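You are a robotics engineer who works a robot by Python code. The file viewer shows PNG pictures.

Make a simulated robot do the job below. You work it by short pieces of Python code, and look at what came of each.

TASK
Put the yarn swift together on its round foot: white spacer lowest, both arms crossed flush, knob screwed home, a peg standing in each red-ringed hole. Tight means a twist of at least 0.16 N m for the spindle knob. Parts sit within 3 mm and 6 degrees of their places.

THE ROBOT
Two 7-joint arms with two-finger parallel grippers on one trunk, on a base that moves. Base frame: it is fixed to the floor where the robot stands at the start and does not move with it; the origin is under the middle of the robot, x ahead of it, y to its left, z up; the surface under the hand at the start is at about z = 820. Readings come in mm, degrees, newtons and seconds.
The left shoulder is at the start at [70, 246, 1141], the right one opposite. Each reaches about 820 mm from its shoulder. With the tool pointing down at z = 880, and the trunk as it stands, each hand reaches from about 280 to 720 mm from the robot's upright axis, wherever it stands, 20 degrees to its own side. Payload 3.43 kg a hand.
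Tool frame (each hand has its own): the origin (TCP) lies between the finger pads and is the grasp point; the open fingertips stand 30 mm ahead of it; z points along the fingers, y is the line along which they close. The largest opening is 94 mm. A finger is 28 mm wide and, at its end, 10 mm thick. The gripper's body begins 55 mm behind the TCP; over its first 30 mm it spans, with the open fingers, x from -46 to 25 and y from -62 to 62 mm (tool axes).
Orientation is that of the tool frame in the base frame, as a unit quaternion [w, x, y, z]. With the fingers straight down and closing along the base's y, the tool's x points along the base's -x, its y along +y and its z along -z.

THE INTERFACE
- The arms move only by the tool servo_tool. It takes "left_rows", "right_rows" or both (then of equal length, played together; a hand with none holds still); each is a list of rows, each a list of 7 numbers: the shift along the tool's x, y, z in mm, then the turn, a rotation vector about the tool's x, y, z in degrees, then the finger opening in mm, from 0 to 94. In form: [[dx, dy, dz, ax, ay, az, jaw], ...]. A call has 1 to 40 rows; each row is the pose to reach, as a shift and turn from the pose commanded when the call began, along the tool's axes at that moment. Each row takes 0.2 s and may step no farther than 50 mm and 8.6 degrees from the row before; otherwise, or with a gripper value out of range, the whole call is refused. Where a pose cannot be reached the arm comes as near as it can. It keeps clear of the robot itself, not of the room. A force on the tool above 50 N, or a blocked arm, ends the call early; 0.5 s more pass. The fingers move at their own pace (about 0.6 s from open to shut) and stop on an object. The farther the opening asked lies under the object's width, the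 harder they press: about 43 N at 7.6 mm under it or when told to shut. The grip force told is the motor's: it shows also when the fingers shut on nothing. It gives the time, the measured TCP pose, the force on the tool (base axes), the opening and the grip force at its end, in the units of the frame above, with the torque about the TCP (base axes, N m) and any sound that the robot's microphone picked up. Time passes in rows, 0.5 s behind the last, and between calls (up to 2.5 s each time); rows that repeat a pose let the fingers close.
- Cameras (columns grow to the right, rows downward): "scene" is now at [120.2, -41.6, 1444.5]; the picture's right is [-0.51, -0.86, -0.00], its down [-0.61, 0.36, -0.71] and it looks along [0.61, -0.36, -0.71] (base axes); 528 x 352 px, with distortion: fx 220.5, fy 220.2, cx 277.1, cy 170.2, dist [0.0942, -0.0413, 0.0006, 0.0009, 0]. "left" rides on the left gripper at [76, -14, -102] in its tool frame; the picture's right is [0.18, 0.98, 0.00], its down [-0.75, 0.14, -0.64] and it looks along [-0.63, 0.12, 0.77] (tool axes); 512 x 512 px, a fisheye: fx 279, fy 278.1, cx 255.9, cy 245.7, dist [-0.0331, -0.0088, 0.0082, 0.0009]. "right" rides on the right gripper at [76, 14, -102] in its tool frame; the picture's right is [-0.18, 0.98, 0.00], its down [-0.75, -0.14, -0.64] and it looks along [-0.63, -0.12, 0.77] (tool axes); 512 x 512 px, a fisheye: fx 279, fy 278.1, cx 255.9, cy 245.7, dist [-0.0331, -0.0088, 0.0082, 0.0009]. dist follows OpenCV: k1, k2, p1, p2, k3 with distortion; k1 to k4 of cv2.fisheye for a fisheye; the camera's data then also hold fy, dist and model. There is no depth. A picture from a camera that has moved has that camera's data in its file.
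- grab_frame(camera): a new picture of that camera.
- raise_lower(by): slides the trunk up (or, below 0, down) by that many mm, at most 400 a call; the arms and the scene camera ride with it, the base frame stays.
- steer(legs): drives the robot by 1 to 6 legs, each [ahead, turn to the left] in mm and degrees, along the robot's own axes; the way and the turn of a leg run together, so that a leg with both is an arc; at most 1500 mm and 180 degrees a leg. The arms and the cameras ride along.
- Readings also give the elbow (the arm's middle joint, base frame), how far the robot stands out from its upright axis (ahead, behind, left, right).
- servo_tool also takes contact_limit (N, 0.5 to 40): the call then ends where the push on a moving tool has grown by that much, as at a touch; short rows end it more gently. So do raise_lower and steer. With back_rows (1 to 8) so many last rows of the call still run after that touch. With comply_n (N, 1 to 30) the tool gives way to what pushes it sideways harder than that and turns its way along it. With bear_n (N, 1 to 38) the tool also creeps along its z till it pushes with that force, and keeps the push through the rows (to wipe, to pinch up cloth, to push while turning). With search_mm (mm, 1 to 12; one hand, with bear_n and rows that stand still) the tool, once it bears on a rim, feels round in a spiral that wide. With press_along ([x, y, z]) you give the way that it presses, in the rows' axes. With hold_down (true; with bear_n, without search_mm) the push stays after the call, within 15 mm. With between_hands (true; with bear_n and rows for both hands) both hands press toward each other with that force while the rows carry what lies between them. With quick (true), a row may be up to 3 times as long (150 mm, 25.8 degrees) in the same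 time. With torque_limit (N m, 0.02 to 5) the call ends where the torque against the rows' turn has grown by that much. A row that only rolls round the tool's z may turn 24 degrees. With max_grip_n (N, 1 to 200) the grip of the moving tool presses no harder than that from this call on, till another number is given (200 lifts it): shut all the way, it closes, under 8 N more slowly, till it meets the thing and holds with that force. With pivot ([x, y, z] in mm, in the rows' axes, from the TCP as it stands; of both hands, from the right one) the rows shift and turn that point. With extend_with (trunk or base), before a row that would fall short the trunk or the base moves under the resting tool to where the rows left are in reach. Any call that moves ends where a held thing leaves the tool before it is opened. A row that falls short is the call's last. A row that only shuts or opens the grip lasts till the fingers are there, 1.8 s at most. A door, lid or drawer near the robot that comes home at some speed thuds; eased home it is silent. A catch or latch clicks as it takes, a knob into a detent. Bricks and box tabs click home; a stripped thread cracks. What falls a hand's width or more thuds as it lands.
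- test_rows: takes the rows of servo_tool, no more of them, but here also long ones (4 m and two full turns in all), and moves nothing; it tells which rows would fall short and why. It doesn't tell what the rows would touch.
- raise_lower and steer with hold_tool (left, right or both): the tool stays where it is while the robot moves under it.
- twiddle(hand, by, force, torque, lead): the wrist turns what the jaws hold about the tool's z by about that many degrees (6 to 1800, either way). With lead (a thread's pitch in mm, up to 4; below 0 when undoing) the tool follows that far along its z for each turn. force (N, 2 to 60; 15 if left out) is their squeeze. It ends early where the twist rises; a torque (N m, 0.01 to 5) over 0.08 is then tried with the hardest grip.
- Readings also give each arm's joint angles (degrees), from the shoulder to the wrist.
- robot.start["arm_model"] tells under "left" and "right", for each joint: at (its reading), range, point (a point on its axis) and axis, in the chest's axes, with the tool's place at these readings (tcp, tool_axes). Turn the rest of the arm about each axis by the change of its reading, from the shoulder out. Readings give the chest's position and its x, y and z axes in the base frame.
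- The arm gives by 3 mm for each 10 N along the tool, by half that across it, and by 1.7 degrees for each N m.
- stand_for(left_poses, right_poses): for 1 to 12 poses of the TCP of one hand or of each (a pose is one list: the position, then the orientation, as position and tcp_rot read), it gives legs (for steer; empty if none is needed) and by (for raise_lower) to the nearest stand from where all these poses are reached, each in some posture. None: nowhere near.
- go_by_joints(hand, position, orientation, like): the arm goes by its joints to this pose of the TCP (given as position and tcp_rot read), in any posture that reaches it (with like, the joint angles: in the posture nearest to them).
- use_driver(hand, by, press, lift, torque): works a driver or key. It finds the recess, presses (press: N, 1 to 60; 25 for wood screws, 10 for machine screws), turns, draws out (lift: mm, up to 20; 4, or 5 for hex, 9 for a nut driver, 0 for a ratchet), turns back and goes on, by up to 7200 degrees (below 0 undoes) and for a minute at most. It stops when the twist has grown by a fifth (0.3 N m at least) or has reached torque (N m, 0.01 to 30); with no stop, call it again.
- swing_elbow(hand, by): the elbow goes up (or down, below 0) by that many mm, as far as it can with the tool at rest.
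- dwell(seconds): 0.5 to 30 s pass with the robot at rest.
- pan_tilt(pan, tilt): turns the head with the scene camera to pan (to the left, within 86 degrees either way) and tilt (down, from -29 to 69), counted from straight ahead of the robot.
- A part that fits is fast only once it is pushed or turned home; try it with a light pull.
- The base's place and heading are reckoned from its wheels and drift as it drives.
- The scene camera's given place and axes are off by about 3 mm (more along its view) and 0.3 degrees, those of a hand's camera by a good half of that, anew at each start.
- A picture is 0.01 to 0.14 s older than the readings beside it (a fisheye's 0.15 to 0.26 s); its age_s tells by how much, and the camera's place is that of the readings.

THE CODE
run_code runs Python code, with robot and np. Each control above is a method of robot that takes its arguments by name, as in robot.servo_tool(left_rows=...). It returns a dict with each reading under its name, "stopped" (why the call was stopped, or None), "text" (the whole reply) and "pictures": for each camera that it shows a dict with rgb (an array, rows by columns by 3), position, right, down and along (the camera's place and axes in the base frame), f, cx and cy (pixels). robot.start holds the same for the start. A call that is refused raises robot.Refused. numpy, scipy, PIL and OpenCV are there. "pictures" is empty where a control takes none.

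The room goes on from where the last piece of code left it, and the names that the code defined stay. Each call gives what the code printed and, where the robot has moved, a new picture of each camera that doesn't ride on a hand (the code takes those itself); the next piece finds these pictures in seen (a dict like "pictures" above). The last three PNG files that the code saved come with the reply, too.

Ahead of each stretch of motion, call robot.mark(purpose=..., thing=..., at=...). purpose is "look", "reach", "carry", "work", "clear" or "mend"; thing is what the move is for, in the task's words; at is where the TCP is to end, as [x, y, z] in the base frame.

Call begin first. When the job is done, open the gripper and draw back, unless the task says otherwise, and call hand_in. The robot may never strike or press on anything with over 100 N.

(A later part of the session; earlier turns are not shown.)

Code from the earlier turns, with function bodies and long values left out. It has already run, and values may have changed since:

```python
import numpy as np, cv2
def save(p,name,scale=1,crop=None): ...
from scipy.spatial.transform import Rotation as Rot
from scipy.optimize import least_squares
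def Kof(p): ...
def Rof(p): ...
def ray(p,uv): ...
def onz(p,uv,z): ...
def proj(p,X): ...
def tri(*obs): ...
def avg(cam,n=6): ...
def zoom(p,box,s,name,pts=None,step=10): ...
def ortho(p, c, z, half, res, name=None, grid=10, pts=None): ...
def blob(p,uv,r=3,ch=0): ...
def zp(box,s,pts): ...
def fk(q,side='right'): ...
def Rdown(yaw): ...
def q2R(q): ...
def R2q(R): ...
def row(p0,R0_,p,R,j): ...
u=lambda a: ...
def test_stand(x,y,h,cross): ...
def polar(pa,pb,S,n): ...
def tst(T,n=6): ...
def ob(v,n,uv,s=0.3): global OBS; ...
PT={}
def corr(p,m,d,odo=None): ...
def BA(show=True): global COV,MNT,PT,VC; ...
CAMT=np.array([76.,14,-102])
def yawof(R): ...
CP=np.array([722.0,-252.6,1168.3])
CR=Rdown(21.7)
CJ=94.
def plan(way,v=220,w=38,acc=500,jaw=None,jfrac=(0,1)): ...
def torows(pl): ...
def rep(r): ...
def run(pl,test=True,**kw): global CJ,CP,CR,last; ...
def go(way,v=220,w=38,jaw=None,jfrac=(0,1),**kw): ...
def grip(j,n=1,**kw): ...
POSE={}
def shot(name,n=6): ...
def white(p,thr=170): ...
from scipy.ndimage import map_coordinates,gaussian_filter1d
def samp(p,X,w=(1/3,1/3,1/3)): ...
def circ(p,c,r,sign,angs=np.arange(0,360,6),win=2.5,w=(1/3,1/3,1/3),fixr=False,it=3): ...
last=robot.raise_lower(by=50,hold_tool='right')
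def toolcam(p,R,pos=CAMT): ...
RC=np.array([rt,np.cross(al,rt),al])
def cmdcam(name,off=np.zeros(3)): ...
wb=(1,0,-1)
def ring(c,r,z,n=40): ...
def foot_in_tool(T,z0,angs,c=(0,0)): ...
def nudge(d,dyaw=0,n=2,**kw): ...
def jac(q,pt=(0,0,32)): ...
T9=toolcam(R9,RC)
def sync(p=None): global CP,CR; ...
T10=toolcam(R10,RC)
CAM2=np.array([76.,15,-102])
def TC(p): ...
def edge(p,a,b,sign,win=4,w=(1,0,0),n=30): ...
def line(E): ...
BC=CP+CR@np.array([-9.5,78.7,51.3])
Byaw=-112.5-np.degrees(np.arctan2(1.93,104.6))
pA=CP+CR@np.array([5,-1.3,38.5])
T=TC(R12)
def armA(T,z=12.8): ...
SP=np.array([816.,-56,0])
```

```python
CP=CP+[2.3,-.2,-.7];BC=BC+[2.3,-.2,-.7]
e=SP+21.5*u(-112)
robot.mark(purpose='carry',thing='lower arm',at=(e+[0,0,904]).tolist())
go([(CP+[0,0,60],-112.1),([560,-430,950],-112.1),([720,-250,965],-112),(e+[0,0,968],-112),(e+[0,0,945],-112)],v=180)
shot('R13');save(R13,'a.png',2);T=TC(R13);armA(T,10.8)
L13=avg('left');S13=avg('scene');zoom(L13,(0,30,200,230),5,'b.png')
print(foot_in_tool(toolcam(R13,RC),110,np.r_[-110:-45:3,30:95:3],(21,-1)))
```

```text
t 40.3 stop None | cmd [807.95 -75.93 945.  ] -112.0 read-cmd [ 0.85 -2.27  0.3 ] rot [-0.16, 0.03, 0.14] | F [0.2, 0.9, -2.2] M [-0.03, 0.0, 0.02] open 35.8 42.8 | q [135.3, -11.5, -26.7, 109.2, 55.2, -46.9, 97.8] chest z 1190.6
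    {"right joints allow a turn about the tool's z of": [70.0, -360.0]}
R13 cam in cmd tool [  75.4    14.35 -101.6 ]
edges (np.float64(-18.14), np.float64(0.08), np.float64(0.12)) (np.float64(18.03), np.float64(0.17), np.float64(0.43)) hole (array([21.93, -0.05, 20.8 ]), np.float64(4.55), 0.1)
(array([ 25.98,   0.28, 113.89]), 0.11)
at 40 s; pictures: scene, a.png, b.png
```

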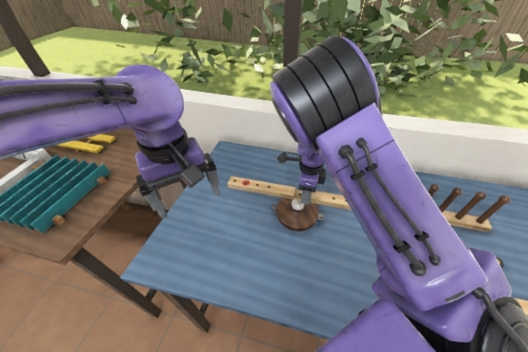

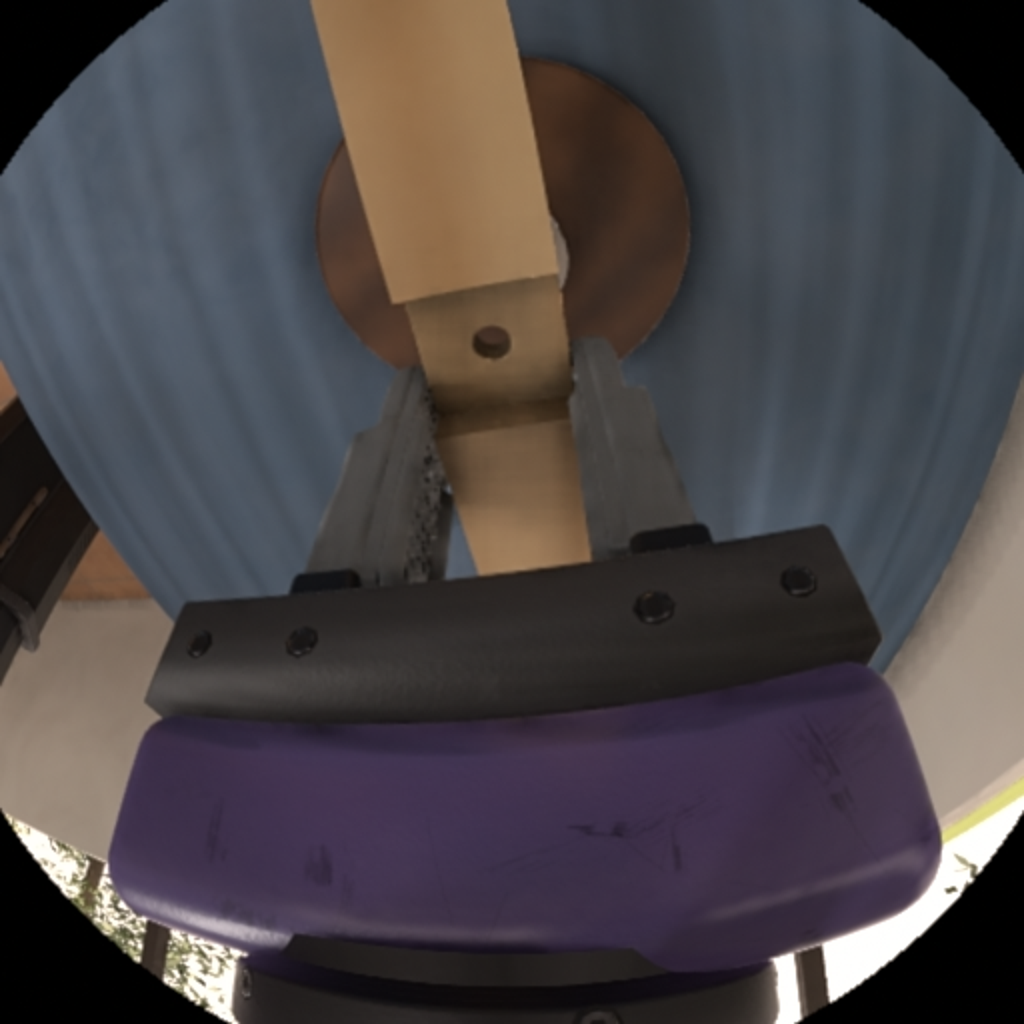

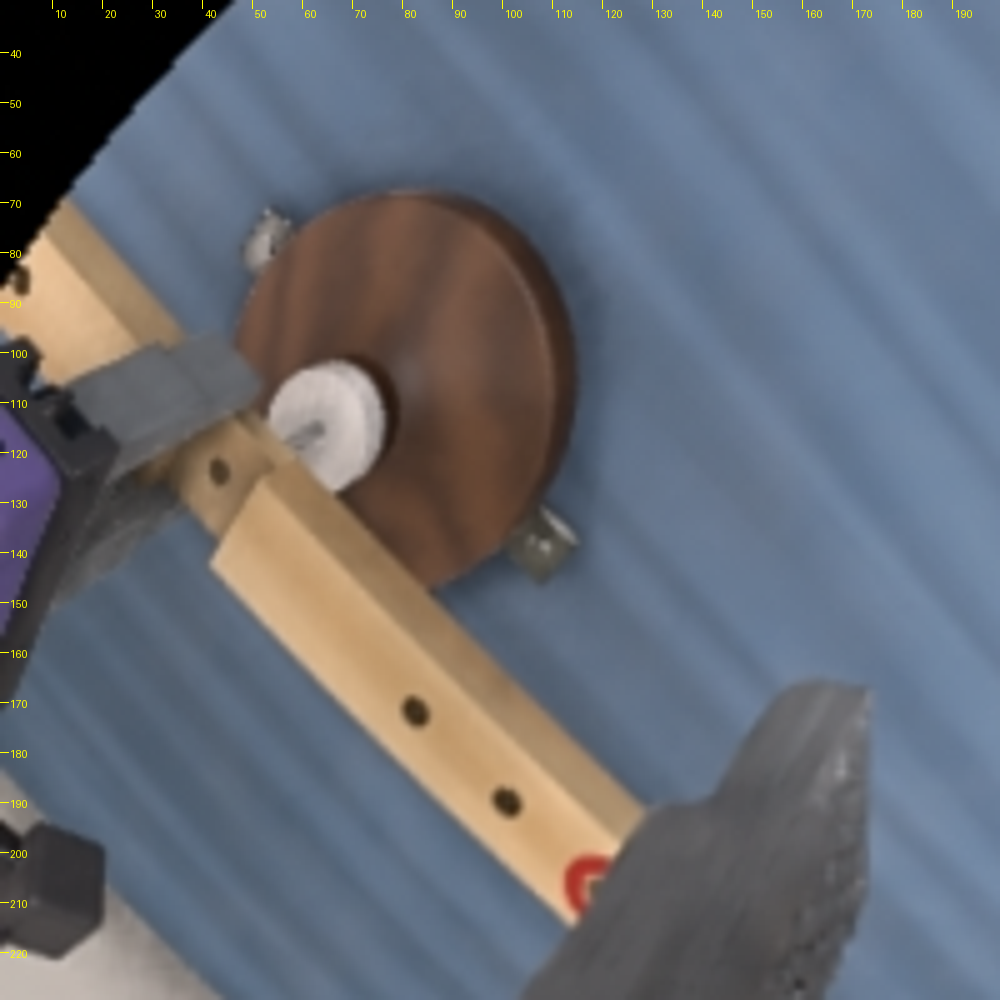

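```python
T0=toolcam(R13,RC)
for angs in (np.r_[-125:-45:3,18:115:3],np.r_[-110:-45:3,30:95:3]):
    c,e=foot_in_tool(T0,113,angs,(26,0));print(c,e)
    print('   blue',circ(T0,c,75,1,angs=angs,w=(0,0,1)),'R9 blue',circ(T9,[2.22,-.86,106.78],75,1,angs=np.r_[-105:106:4],w=(0,0,1)))
zoom(R13,(145,15,360,200),6,'a.png',pts=proj(T0,np.r_[ring(c,75,c[2],60),ring(c,22,c[2]-39.8),ring(c,4,c[2]-74.5,12)]))
zoom(S13,(270,165,330,235),14,'b.png')
zoom(R13,(226,151,266,191),20,'c.png')
```

```text
[ 25.98   0.29 113.92] 0.11
   blue (array([ 26.74,   0.25, 113.92]), np.float64(74.76), 0.52) R9 blue (array([  2.21,  -0.55, 106.78]), np.float64(74.7), 0.34)
[ 25.98   0.28 113.89] 0.11
   blue (array([ 26.4 ,   0.46, 113.89]), np.float64(75.02), 0.6) R9 blue (array([  2.21,  -0.55, 106.78]), np.float64(74.7), 0.34)
at 40 s; pictures: a.png, b.png, c.png
```

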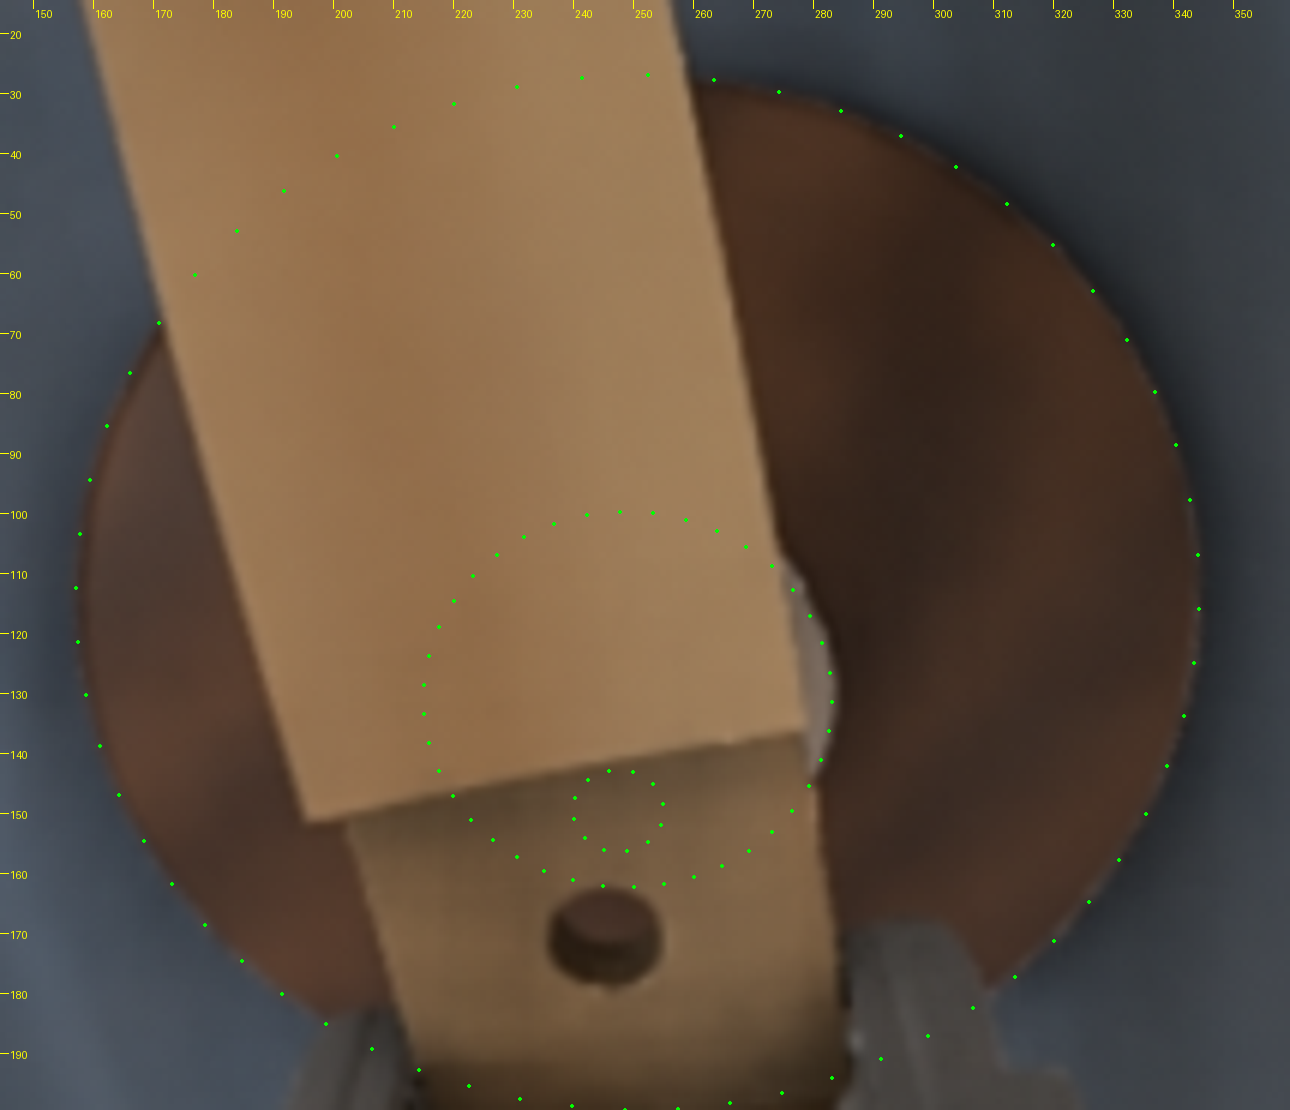

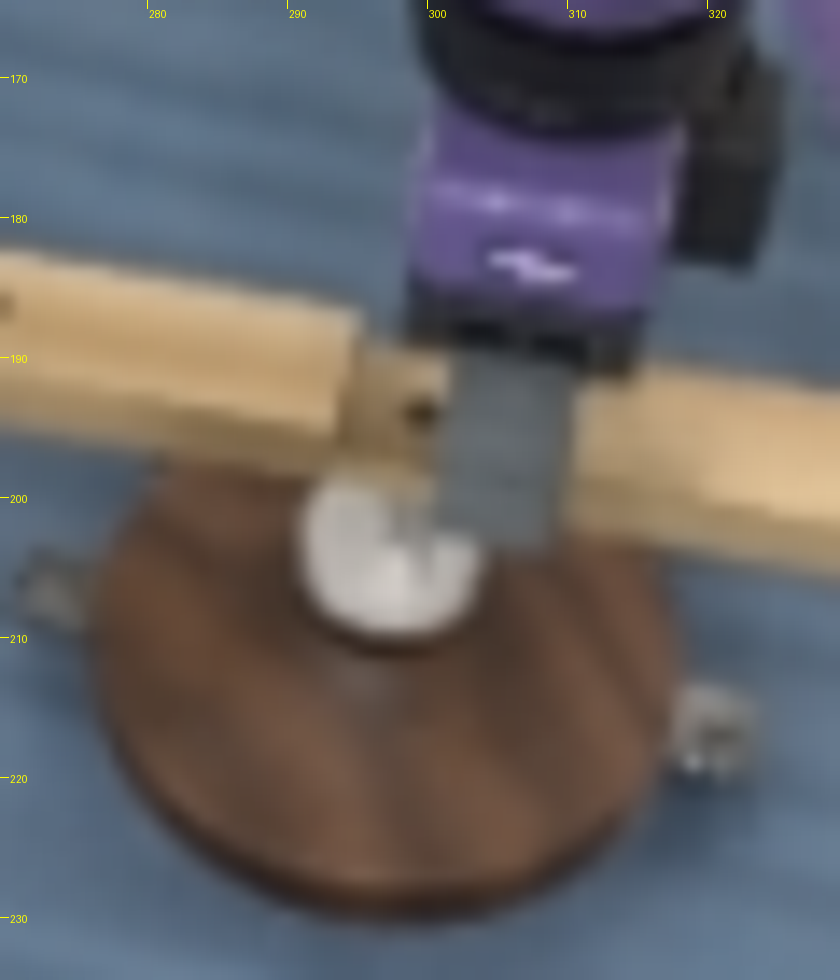

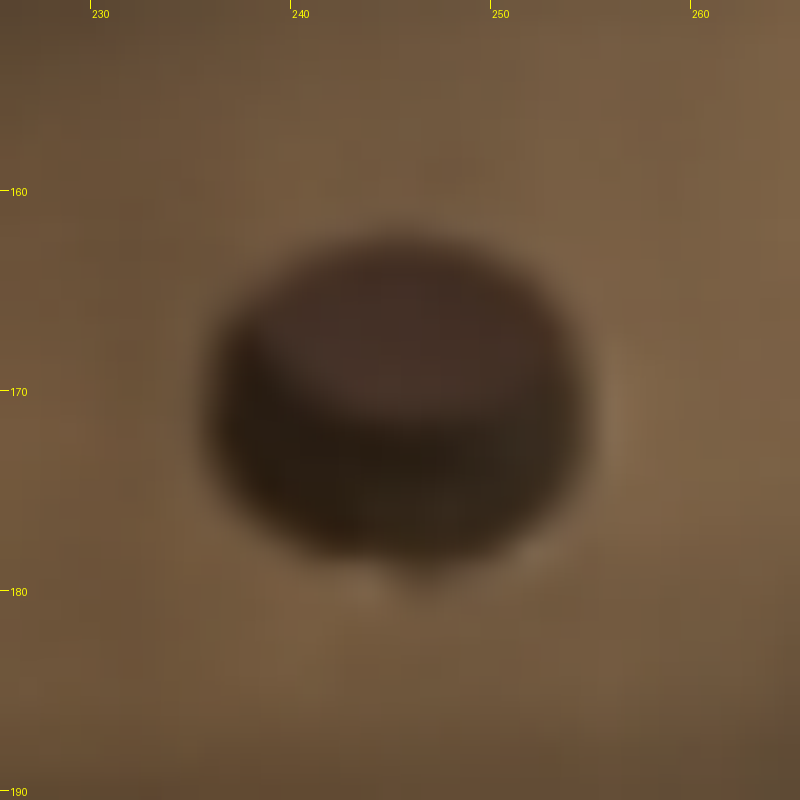

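```python
nudge([4.6,1.5,4])
shot('R14');print(foot_in_tool(toolcam(R14,RC),109,np.r_[-125:-45:3,18:110:3],(22,-1)));armA(TC(R14),10.8)
```

```text
t 41.1 stop None | cmd [811.06 -72.23 941.  ] -112.0 read-cmd [-1.16 -0.67 -0.7 ] rot [0.0, 0.0, 0.24] | F [0.0, 1.2, -2.6] M [-0.02, 0.01, -0.02] open 35.8 43.3 | q [134.5, -11.7, -26.3, 108.4, 55.4, -46.7, 98.4] chest z 1190.6
    {"right joints allow a turn about the tool's z of": [70.0, -360.0]}
R14 cam in cmd tool [  75.85   12.54 -101.3 ]
(array([ 21.45,  -0.08, 107.1 ]), 0.1)
edges (np.float64(-18.15), np.float64(0.09), np.float64(0.18)) (np.float64(18.08), np.float64(0.14), np.float64(0.44)) hole (array([22.  , -0.07, 20.8 ]), np.float64(4.62), 0.17)
at 41 s; pictures: scene
```

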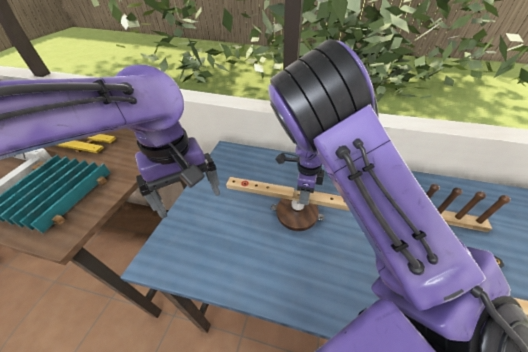

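```python
def down(first,total,steps,lim):
    global CP
    z0=CP[2];off=last['right_position'][2]-CP[2]
    p=CP+CR@np.array(first,float);pl=[(p,CR,CJ)];d=first[2];i=0
    while d<total:
        d=min(total,d+steps[min(i,len(steps)-1)]);i+=1;pl.append((np.r_[p[:2],z0-d],CR,CJ))
    r=run(pl,test=False,contact_limit=lim)
    if r['stopped']: CP[2]=r['right_position'][2]-off
    print('went down',z0-CP[2]);return r
r=down([-.3,.8,.7],39,[1.5,2,2,3,4],5)
shot('R15');save(R15,'a.png',2)
```

```text
t 42.5 stop stopped in row 5 (right hand): the force on the tool changed by as much as was asked; the commanded pose now lies on the row's line, as far along as the tool got | cmd [811.69 -72.81 902.  ] -112.0 read-cmd [-0.39  0.61 37.6 ] rot [-0.16, 0.03, 0.08] | F [0.7, 0.6, -2.3] M [-0.04, 0.02, -0.03] open 35.8 42.8 | q [134.3, -11.5, -26.3, 108.2, 55.3, -46.6, 98.4] chest z 1190.5
    {"right joints allow a turn about the tool's z of": [70.0, -360.0], 'stopped in row 5 (right hand)': "the force on the tool changed by as much as was asked; the commanded pose now lies on the row's line, as far along as the tool got"}
went down 0.6999999999999318
R15 cam in cmd tool [  76.58   12.   -101.5 ]
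at 42 s; pictures: scene, a.png
```

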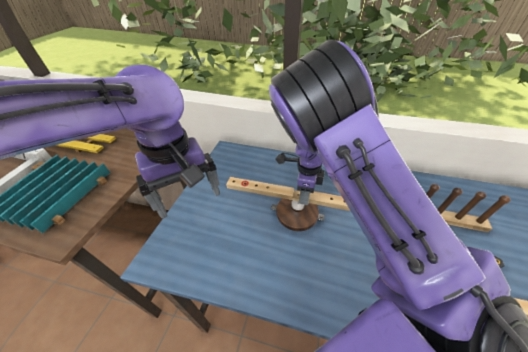

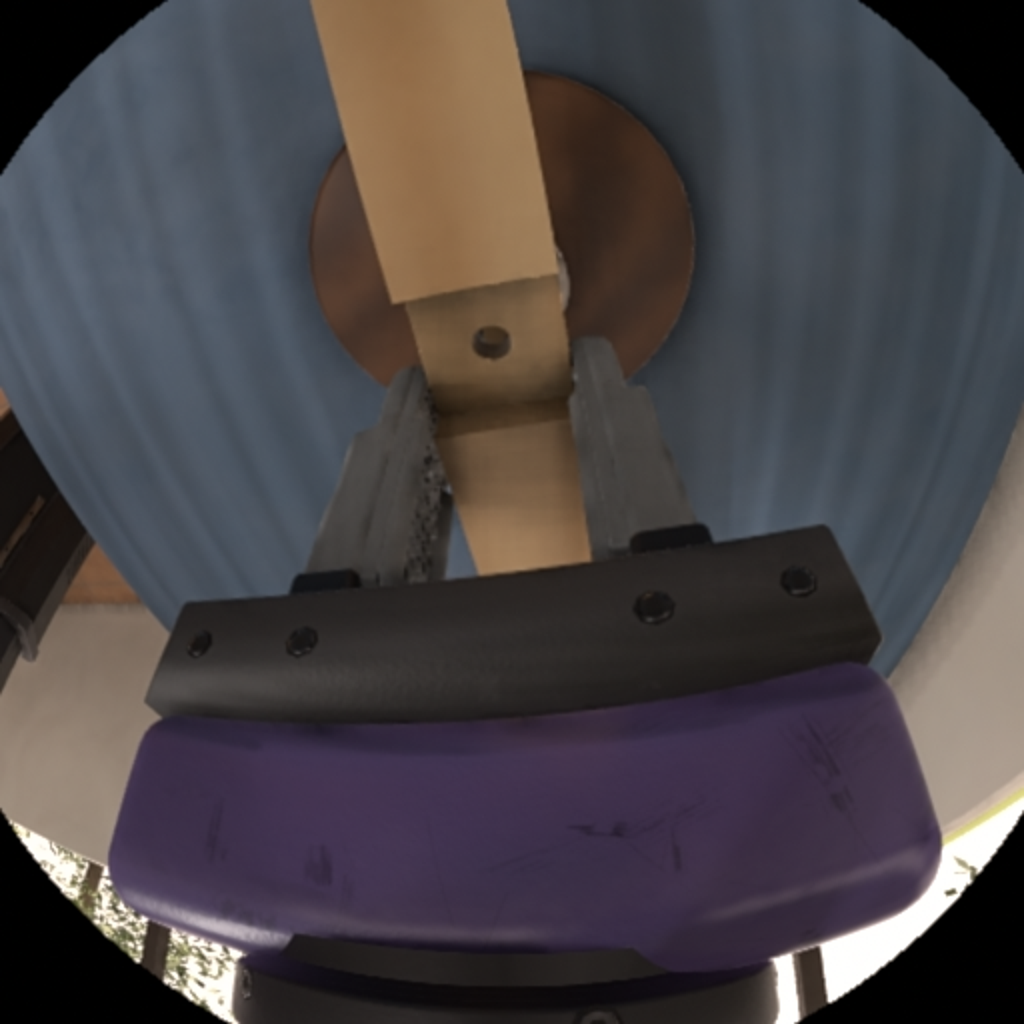

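```python
T0=toolcam(R15,RC);c,e=foot_in_tool(T0,107,np.r_[-125:-45:3,18:110:3],(22,-1));print(c,e);armA(TC(R15),10.8)
q=dict(R15);q['rgb']=np.clip(R15['rgb']*2.,0,255).astype(np.uint8)
zoom(q,(226,151,266,191),20,'c.png',pts=proj(T0,np.r_[ring(c,3.2,c[2]-74.5,24),ring((22,-1.07),4.5,30.8,12)]))
```

```text
[ 19.84  -1.18 104.58] 0.11
edges (np.float64(-18.15), np.float64(0.08), np.float64(0.08)) (np.float64(18.02), np.float64(0.18), np.float64(0.4)) hole (array([21.9 , -0.06, 20.8 ]), np.float64(4.56), 0.12)
at 42 s; pictures: c.png
```

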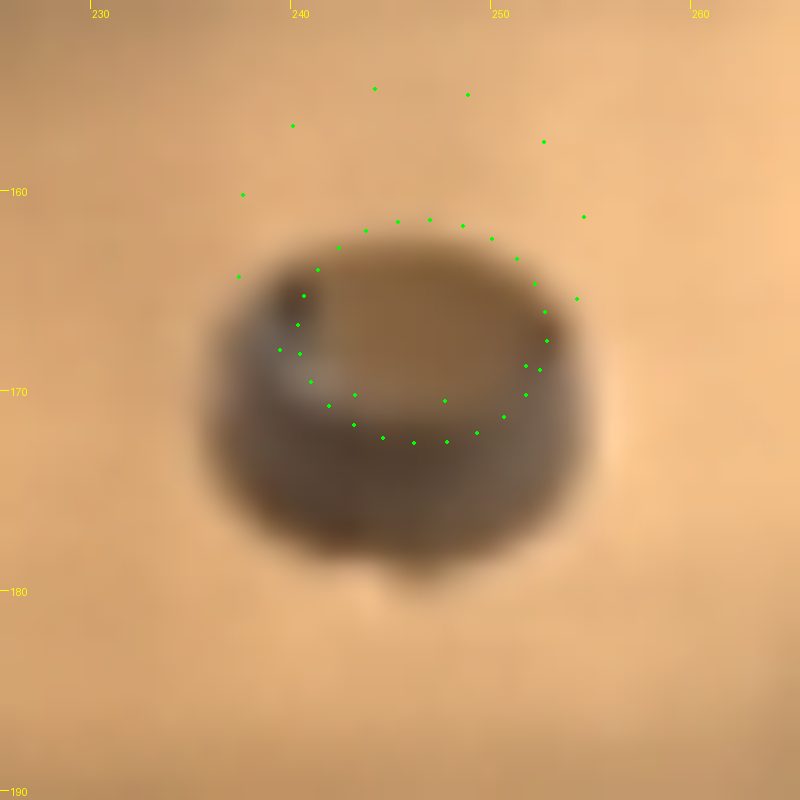

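```python
nudge([-2.3,0,-.3],n=1)
shot('R16');print(foot_in_tool(toolcam(R16,RC),105,np.r_[-125:-45:3,18:110:3],(22,-1)))
r=run([(CP,CR,0)]*3,test=False,bear_n=8,search_mm=3)
shot('R17');save(R17,'a.png',2);sync(R17)
print(foot_in_tool(toolcam(R17,RC),71,np.r_[-125:-45:3,18:110:3],(22,-1)));armA(TC(R17),10.8)
```

```text
t 43.2 stop None | cmd [810.83 -74.94 940.6 ] -112.0 read-cmd [-1.03  0.54 -1.1 ] rot [-0.16, 0.03, 0.08] | F [-0.4, 0.6, -3.0] M [-0.02, 0.01, 0.01] open 35.8 42.8 | q [134.4, -11.4, -26.3, 108.5, 55.3, -46.4, 98.1] chest z 1190.6
    {"right joints allow a turn about the tool's z of": [80.0, -360.0]}
R16 cam in cmd tool [  75.67   12.86 -101.1 ]
(array([ 21.13,  -0.9 , 104.45]), 0.11)
t 54.2 stop stopped in row 3 (right hand): it sank and bears again, or is held from two sides; the commanded pose is now the measured one | cmd [810.83 -74.94 940.6 ] -112.0 read-cmd [ -0.33   1.54 -36.1 ] rot [0.16, 0.38, -1.16] | F [-7.6, 1.2, 3.4] M [-0.02, -0.01, 0.15] open 35.8 42.9 | q [129.6, -8.7, -24.8, 106.3, 55.2, -42.3, 97.2] chest z 1191.5
    {'left_mean force': [-0.05, 0.03, -0.08], 'right_mean force': [-0.49, -0.02, 3.67], "right joints allow a turn about the tool's z of": [80.0, -360.0], 'the right tool went since the first touch': [0.4, 0.4, 0.1], 'stopped in row 3 (right hand)': 'it sank and bears again, or is held from two sides; the commanded pose is now the measured one'}
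R17 cam in cmd tool [ 75.64  15.46 -68.1 ]
(array([20.94, -1.34, 70.4 ]), 0.1)
edges (np.float64(-18.18), np.float64(0.07), np.float64(0.14)) (np.float64(17.96), np.float64(0.21), np.float64(0.38)) hole (array([22.01,  0.01, 20.8 ]), np.float64(4.64), 0.64)
at 54 s; pictures: scene, a.png
```

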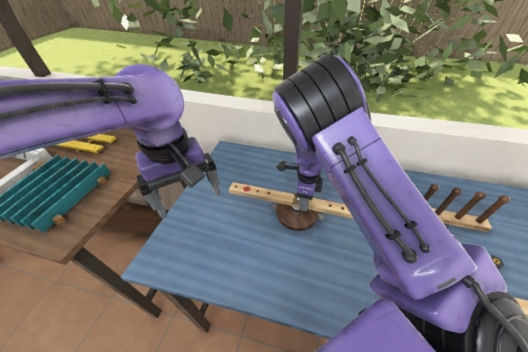

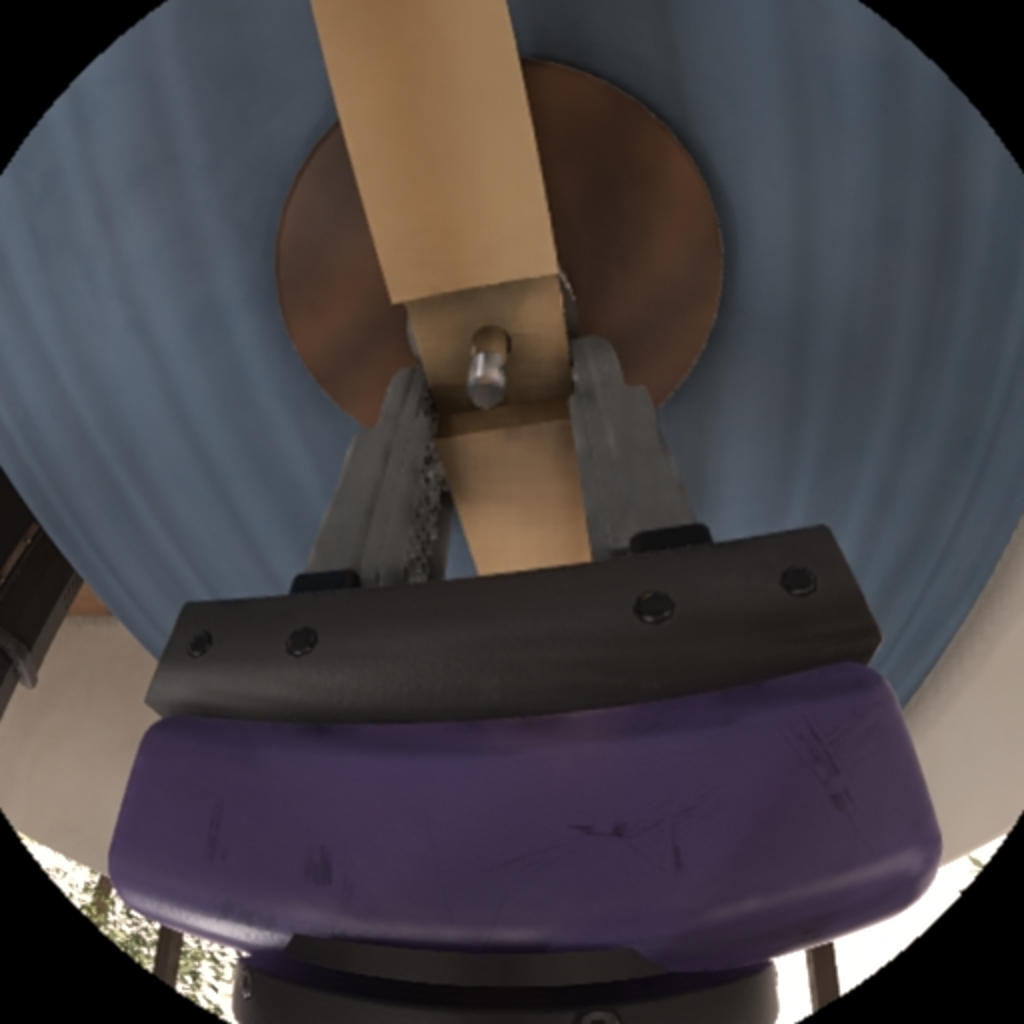

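```python
POSE['R17']=(CP.copy(),CR.copy(),last)
robot.mark(purpose='clear',thing='lower arm',at=(CP+[0,0,50]).tolist())
run([(CP+[-.7,0,0],CR,64)]*3,test=False)
shot('R18');armA(TC(R18),10.8)
pB=BC+38*u(-113.5);pB[2]=885
robot.mark(purpose='reach',thing='upper arm',at=pB.tolist())
go([(CP+[0,0,60],-113.3),([700,-280,965],-113.4),([520,-520,940],-113.5),(pB+[0,0,25],-113.5),(pB,-113.5)],v=220)
shot('R19');save(R19,'a.png',2);S19=avg('scene');L19=avg('left');zoom(L19,(0,0,250,250),4,'b.png')
def armB(T,z,x=38,y=0,win=2):
    a=line(np.r_[edge(T,[-50,y-18,z],[-25,y-18,z],1,win=win),edge(T,[20,y-18,z],[110,y-18,z],1,win=win)]);b=line(np.r_[edge(T,[20,y+18,z],[110,y+18,z],-1,win=win)])
    print('edges',a,b,'hole',circ(T,[x,y,z],4.3,1,win=win,w=(1,0,0),it=5))
armB(TC(R19),46,win=4)
```

```text
t 56.0 stop None | cmd [809.58 -74.04 905.65] -113.2 read-cmd [ 2.32 -0.76 -1.65] rot [0.04, 0.0, -0.35] | F [0.3, -1.0, -0.5] M [0.0, 0.01, -0.02] open 63.6 0.0 | q [129.2, -8.7, -24.8, 105.9, 55.3, -42.2, 97.6] chest z 1191.5
    {'left_mean force': [-0.2, -0.35, 0.03], 'right_mean force': [0.16, -0.03, -0.23], "right joints allow a turn about the tool's z of": [80.0, -360.0]}
R18 cam in cmd tool [  76.25   16.93 -100.62]
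edges (np.float64(-19.01), np.float64(1.08), np.float64(0.98)) (np.float64(16.23), np.float64(-0.04), np.float64(0.28)) hole (array([21.18, -1.89, 20.8 ]), np.float64(4.34), 0.51)
t 60.7 stop None | cmd [ 399.22 -653.94  885.  ] -113.5 read-cmd [-2.92  1.34 -1.9 ] rot [0.13, -0.19, -0.01] | F [-0.1, 0.6, 0.6] M [-0.03, -0.01, 0.01] open 63.6 0.2 | q [151.3, 77.4, -111.9, 67.8, 81.5, -70.9, 14.5] chest z 1191.5
    {"right joints allow a turn about the tool's z of": [150.0, -180.0]}
R19 cam in cmd tool [  76.37   11.26 -100.5 ]
edges (np.float64(-14.32), np.float64(0.04), np.float64(0.03)) (np.float64(21.76), np.float64(0.02), np.float64(1.1)) hole (array([37.33,  4.11, 46.  ]), np.float64(4.42), 0.19)
at 61 s; pictures: scene, a.png, b.png
```

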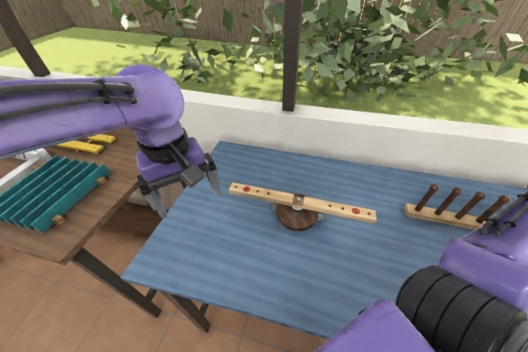

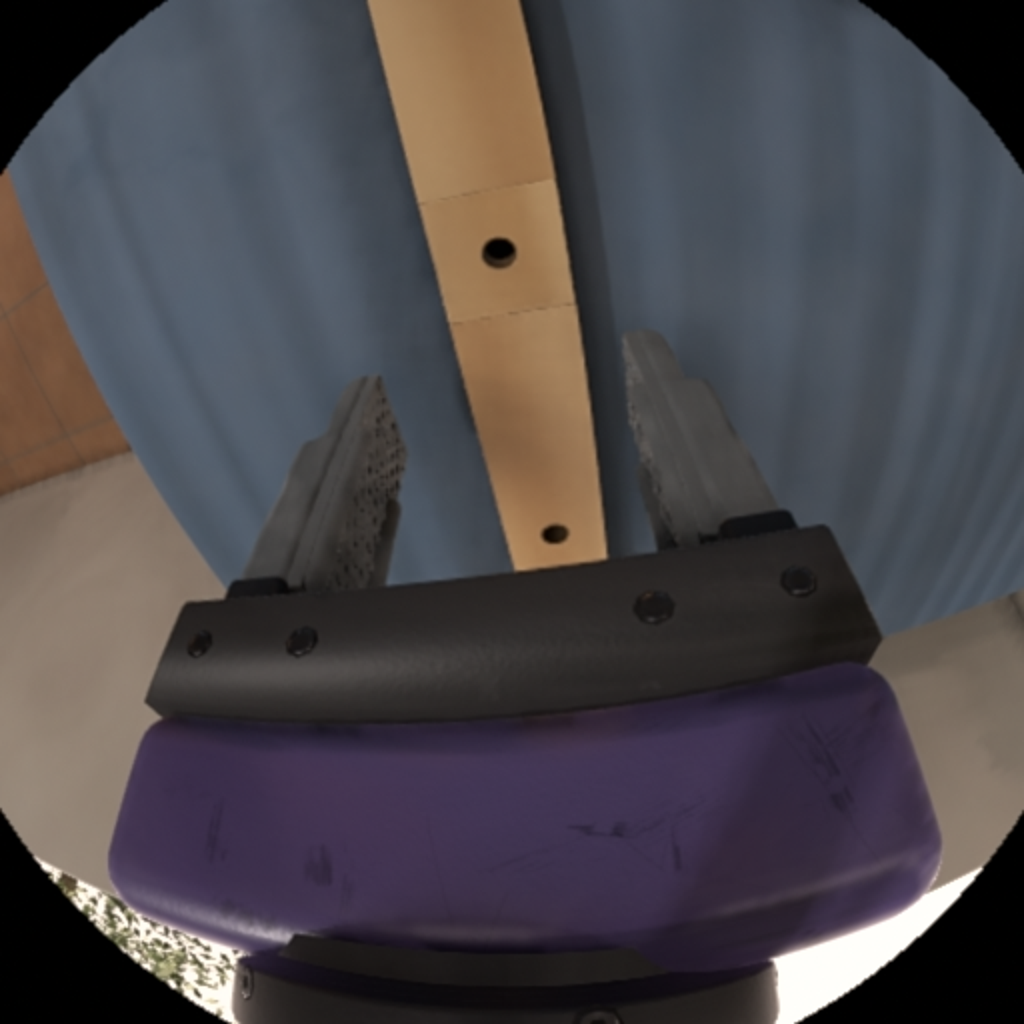

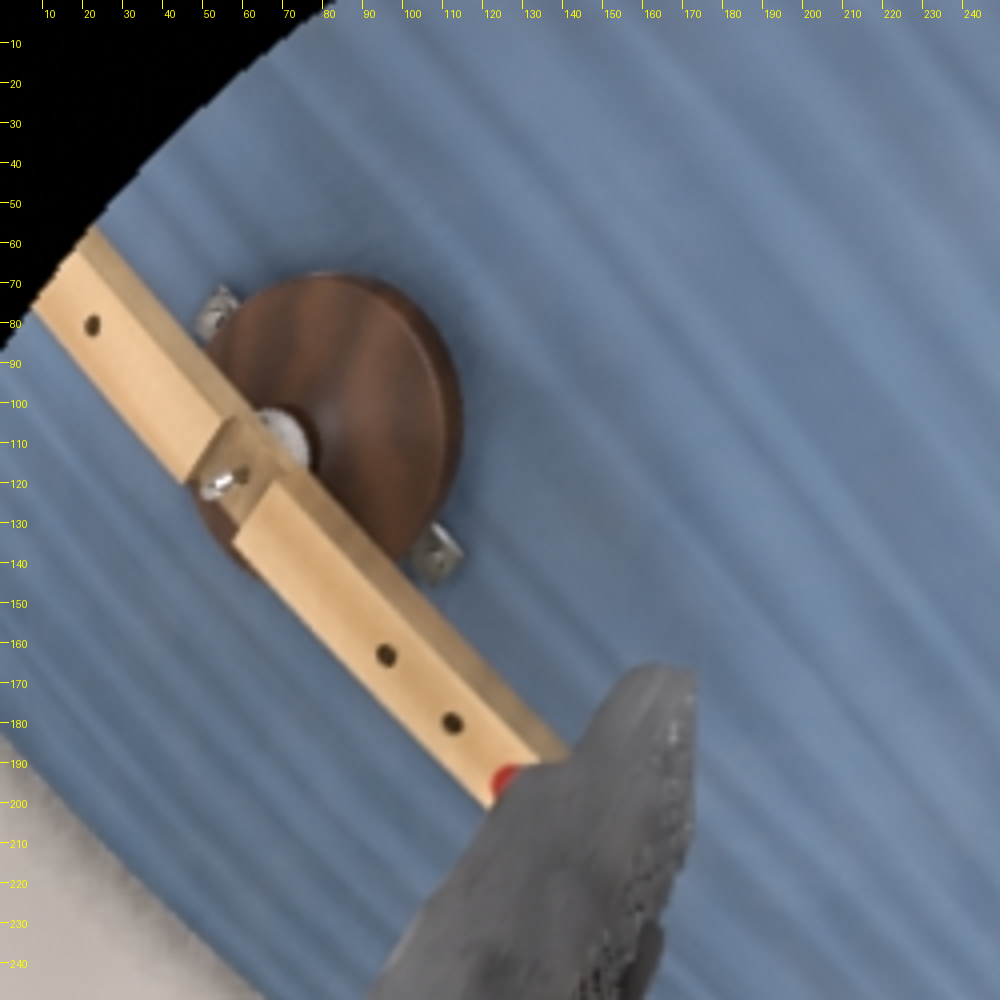

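```python
T=TC(R19);h1=circ(T,[37.3,4.1,46],4.4,1,win=1.5,w=(1,0,0));h2=circ(T,onz(T,(277,266.5),46),4.8,1,win=1.5,w=(1,0,0));zt=148*105/np.linalg.norm(h1[0]-h2[0])-102;print(h1,h2,zt)
CP=CP+[-2.5,1.2,-1.6]
pB=CP+CR@np.array([0,3.8,min(zt,46.5)-12.3])
robot.mark(purpose='reach',thing='upper arm',at=pB.tolist())
go([(pB,-113.5)],v=70)
grip(0)
shot('R20');save(R20,'a.png',2);armB(TC(R20),12,37.5)
LA=[onz(L19,blob(L19,uv,4),894) for uv in((22.6,81),(96,163.3),(112.6,180.3))];print(LA,np.degrees(np.arctan2(*(LA[2]-LA[0])[1::-1])))
```

```text
(array([37.2 ,  4.15, 46.  ]), np.float64(4.5), 0.07) (array([-68.83,   4.34,  46.  ]), np.float64(4.86), 0.1) 44.56003389125439
t 62.0 stop None | cmd [ 400.21 -654.26  851.14] -113.5 read-cmd [ 2.59 -0.64 -0.14] rot [0.13, -0.19, -0.01] | F [0.1, -0.2, 0.6] M [0.0, -0.01, 0.0] open 63.6 0.0 | q [151.4, 81.4, -109.0, 64.1, 79.4, -67.3, 15.2] chest z 1191.5
    {"right joints allow a turn about the tool's z of": [150.0, -180.0]}
t 62.9 stop None | cmd [ 400.21 -654.26  851.14] -113.5 read-cmd [ 2.99 -0.24 -0.24] rot [0.0, 0.0, -0.01] | F [-0.3, 0.2, 0.8] M [-0.28, 0.06, 0.01] open 35.5 43.2 | q [151.4, 81.3, -108.9, 64.3, 79.2, -67.1, 15.2] chest z 1191.5
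    {'left_mean force': [-0.11, 0.06, -0.35], 'right_mean force': [-0.2, -0.48, 0.45], "right joints allow a turn about the tool's z of": [150.0, -180.0]}
R20 cam in cmd tool [  77.38   15.31 -101.66]
edges (np.float64(-18.47), np.float64(-0.18), np.float64(0.08)) (np.float64(18.07), np.float64(-0.06), np.float64(0.37)) hole (array([36.88, -0.4 , 12.  ]), np.float64(4.63), 0.09)
[array([ 781.14, -149.95,  894.  ]), array([862.62,  43.27, 894.  ]), array([878.1 ,  80.12, 894.  ])] 67.14756189559606
at 63 s; pictures: scene, a.png
```

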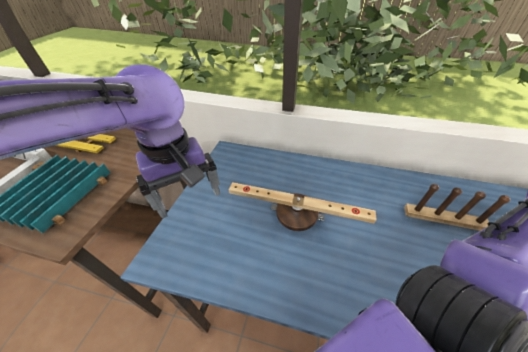

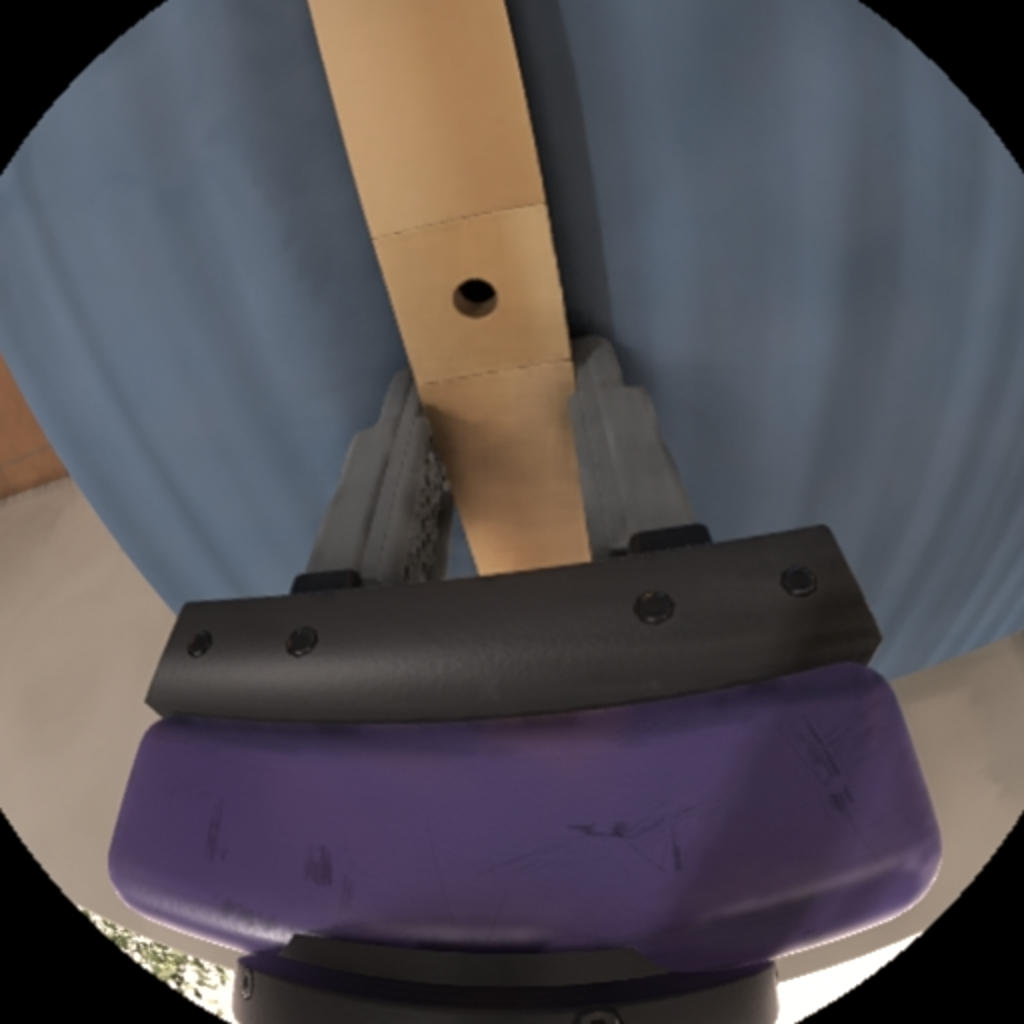

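```python
CP=CP+[1.3,-.5,.4]
SP=np.array([817.5,-54.5,0]);YB=-23.0
e=SP+37.2*u(YB)
pl=plan([(CP+[0,0,50],-113.5),([480,-560,990],-105),([620,-400,1025],-80),([770,-220,1020],-48),(e+[0,0,970],YB),(e+[0,0,943],YB)],v=180,w=34)
PEG=np.array([PT['pt%d'%i] for i in range(4)]);mn=1e9
for p,R,j in pl:
    B=np.array([p+R@[37+s,0,21] for s in np.linspace(-245,245,50)])
    for g in PEG: mn=min(mn,np.min(np.hypot(np.linalg.norm(B[:,:2]-g[:2],axis=1),np.clip(B[:,2]-g[2],0,None))))
print('nearest to a peg',mn);assert mn>55
robot.mark(purpose='carry',thing='upper arm',at=(e+[0,0,905]).tolist())
run(pl)
shot('R21');save(R21,'a.png',2);armB(TC(R21),11,37.2)
```

```text
nearest to a peg 46.865059560155466
Traceback (most recent call last):
  File "code39", line 10, in <module>
    print('nearest to a peg',mn);assert mn>55
                                        ^^^^^
AssertionError
at 63 s; pictures: none, as the robot has not moved
```

```python
pl=plan([(CP+[0,0,50],-113.5),([475,-555,985],-109),([600,-390,1025],-88),([750,-215,1030],-54),(e+[0,0,975],YB),(e+[0,0,943],YB)],v=180,w=34)
mn=1e9
for p,R,j in pl:
    B=np.array([p+R@[37+s,0,21] for s in np.linspace(-245,245,50)])
    for g in PEG: mn=min(mn,np.min(np.hypot(np.linalg.norm(B[:,:2]-g[:2],axis=1),np.clip(B[:,2]-g[2],0,None))))
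print('nearest to a peg',mn);assert mn>55
robot.mark(purpose='carry',thing='upper arm',at=(e+[0,0,905]).tolist())
run(pl)
shot('R21');save(R21,'a.png',2);armB(TC(R21),11,37.2)
```

```text
nearest to a peg 51.29554509894681
Traceback (most recent call last):
  File "code40", line 7, in <module>
    print('nearest to a peg',mn);assert mn>55
                                        ^^^^^
AssertionError
at 63 s; pictures: none, as the robot has not moved
```

```python
pl=plan([(CP+[0,0,50],-113.5),([475,-555,990],-109),([600,-390,1037],-88),([750,-215,1042],-54),(e+[0,0,978],YB),(e+[0,0,943],YB)],v=180,w=34)
mn=1e9
for p,R,j in pl:
    B=np.array([p+R@[37+s,0,21] for s in np.linspace(-245,245,50)])
    for g in PEG: mn=min(mn,np.min(np.hypot(np.linalg.norm(B[:,:2]-g[:2],axis=1),np.clip(B[:,2]-g[2],0,None))))
print('nearest to a peg',mn);assert mn>55
robot.mark(purpose='carry',thing='upper arm',at=(e+[0,0,905]).tolist())
run(pl)
shot('R21');save(R21,'a.png',2);armB(TC(R21),11,37.2)
```

```text
nearest to a peg 62.409379991660764
t 68.8 stop None | cmd [851.74 -69.04 943.  ] -23.0 read-cmd [ 3.36 -1.56 -2.3 ] rot [0.2, -0.16, -0.18] | F [-0.3, 0.1, -1.8] M [-0.01, -0.05, 0.0] open 35.5 42.8 | q [128.8, -9.9, -28.8, 97.1, 55.5, -52.8, 14.9] chest z 1191.0
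    {"right joints allow a turn about the tool's z of": [160.0, -260.0]}
R21 cam in cmd tool [  73.52   14.67 -101.  ]
edges (np.float64(-18.16), np.float64(-0.16), np.float64(0.16)) (np.float64(17.95), np.float64(0.03), np.float64(0.38)) hole (array([37.32, -0.21, 11.  ]), np.float64(4.63), 0.14)
at 69 s; pictures: scene, a.png
```

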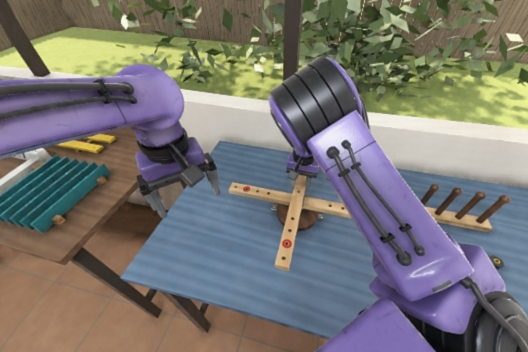

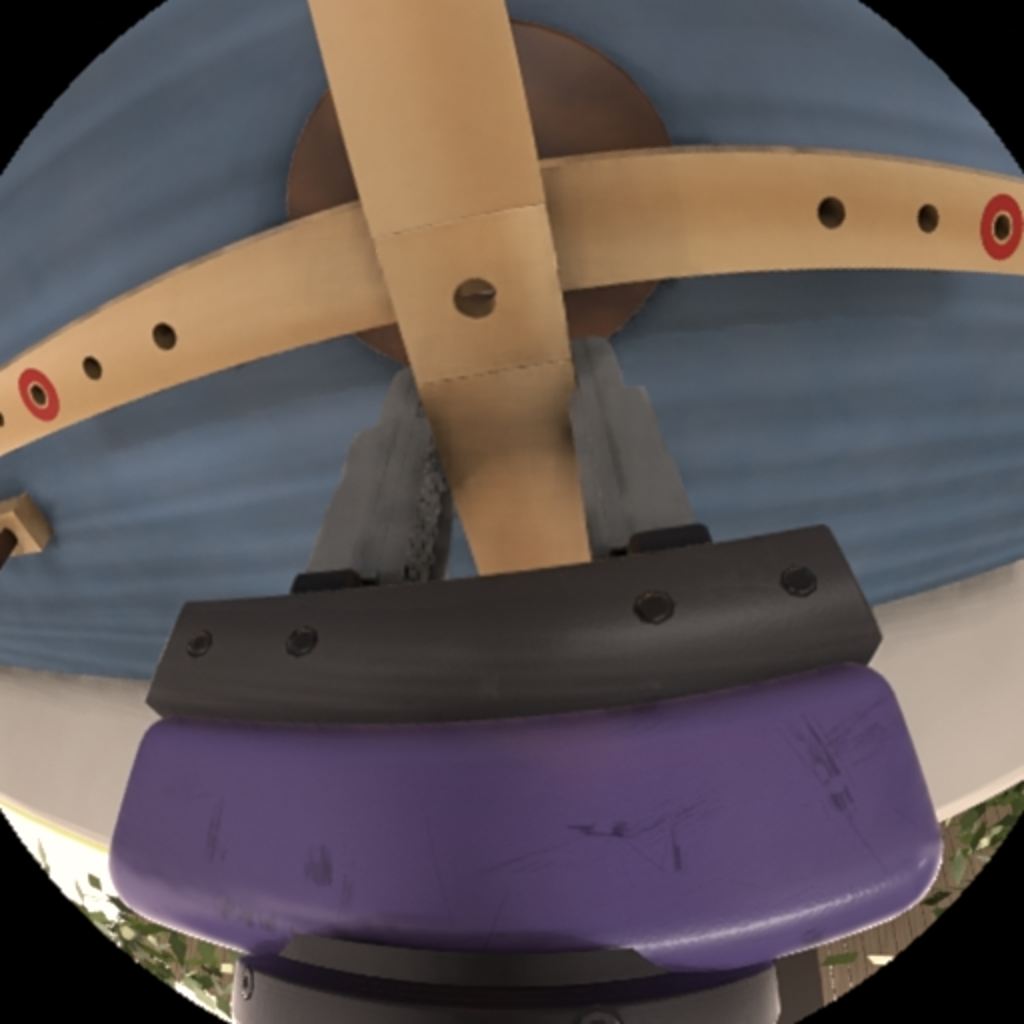

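```python
def fitA(p,x0):
    T=TC(p);ss=np.array([-185,-145,-105,105,145,185.]);x=np.array(x0,float)
    def pts(x): return x[:3]+ss[:,None]*np.array([-np.sin(np.radians(x[3])),np.cos(np.radians(x[3])),np.radians(x[4])])
    for k in range(2):
        uv=np.array([proj(T,circ(T,onz(T,blob(p,proj(T,q),8 if abs(s)<180 else 5),q[2]),4.8,1,win=1.5,w=(1,0,0))[0]) for q,s in zip(pts(x),ss)])
        s=least_squares(lambda x:(proj(T,pts(x))-uv).ravel(),x,loss='soft_l1',f_scale=.3);x=s.x
    print('lower arm centre,yaw,slope',x,'res',np.abs(s.fun).max().round(2));return x
T=TC(R21);print(onz(T,np.array([(164,336),(831,212)])/2,48))
m=onz(T,np.array([(164,336),(831,212)])/2,48).mean(0)
xa=fitA(R21,[m[0],m[1],48,0,0])
print(foot_in_tool(toolcam(R21,RC),108,np.r_[-65:-45:2,18:66:3,122:134:2,-142:-132:2],(xa[0],xa[1]-1)))
```

```text
[[  40.02 -109.34   48.  ]
 [  41.12  103.93   48.  ]]
lower arm centre,yaw,slope [41.23 -2.25 45.7  -0.19  0.27] res 0.06
(array([ 42.06,  -4.37, 106.03]), 0.24)
at 69 s; pictures: none, as the robot has not moved
```

```python
nudge([3.9,-2.0,7])
shot('R22');xa=fitA(R22,[37.5,0,39,0,0]);armB(TC(R22),11,37.2)
zoom(R22,(217,129,257,169),20,'c.png')
```

```text
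t 69.7 stop None | cmd [847.37 -69.35 936.  ] -23.0 read-cmd [ 3.03 -0.95 -1.9 ] rot [0.14, 0.09, -0.18] | F [-0.3, 0.1, -2.1] M [-0.03, -0.05, -0.03] open 35.5 43.3 | q [128.5, -9.7, -28.4, 97.9, 55.5, -51.6, 14.0] chest z 1190.4
    {"right joints allow a turn about the tool's z of": [160.0, -260.0]}
R22 cam in cmd tool [  73.6    14.01 -102.2 ]
Traceback (most recent call last):
  File "code43", line 3, in <module>
    shot('R22');xa=fitA(R22,[37.5,0,39,0,0]);armB(TC(R22),11,37.2)
                   ~~~~^^^^^^^^^^^^^^^^^^^^^
  File "code42", line 6, in fitA
    uv=np.array([proj(T,circ(T,onz(T,blob(p,proj(T,q),8 if abs(s)<180 else 5),q[2]),4.8,1,win=1.5,w=(1,0,0))[0]) for q,s in zip(pts(x),ss)])
                                     ~~~~^^^^^^^^^^^^^^^^^^^^^^^^^^^^^^^^^^^^
  File "code3", line 9, in blob
    lo=w[m].min(); hi=np.percentile(w[m],85)
       ~^^^
IndexError: boolean index did not match indexed array along axis 1; size of axis is 10 but size of corresponding boolean axis is 15
at 70 s; pictures: scene
```

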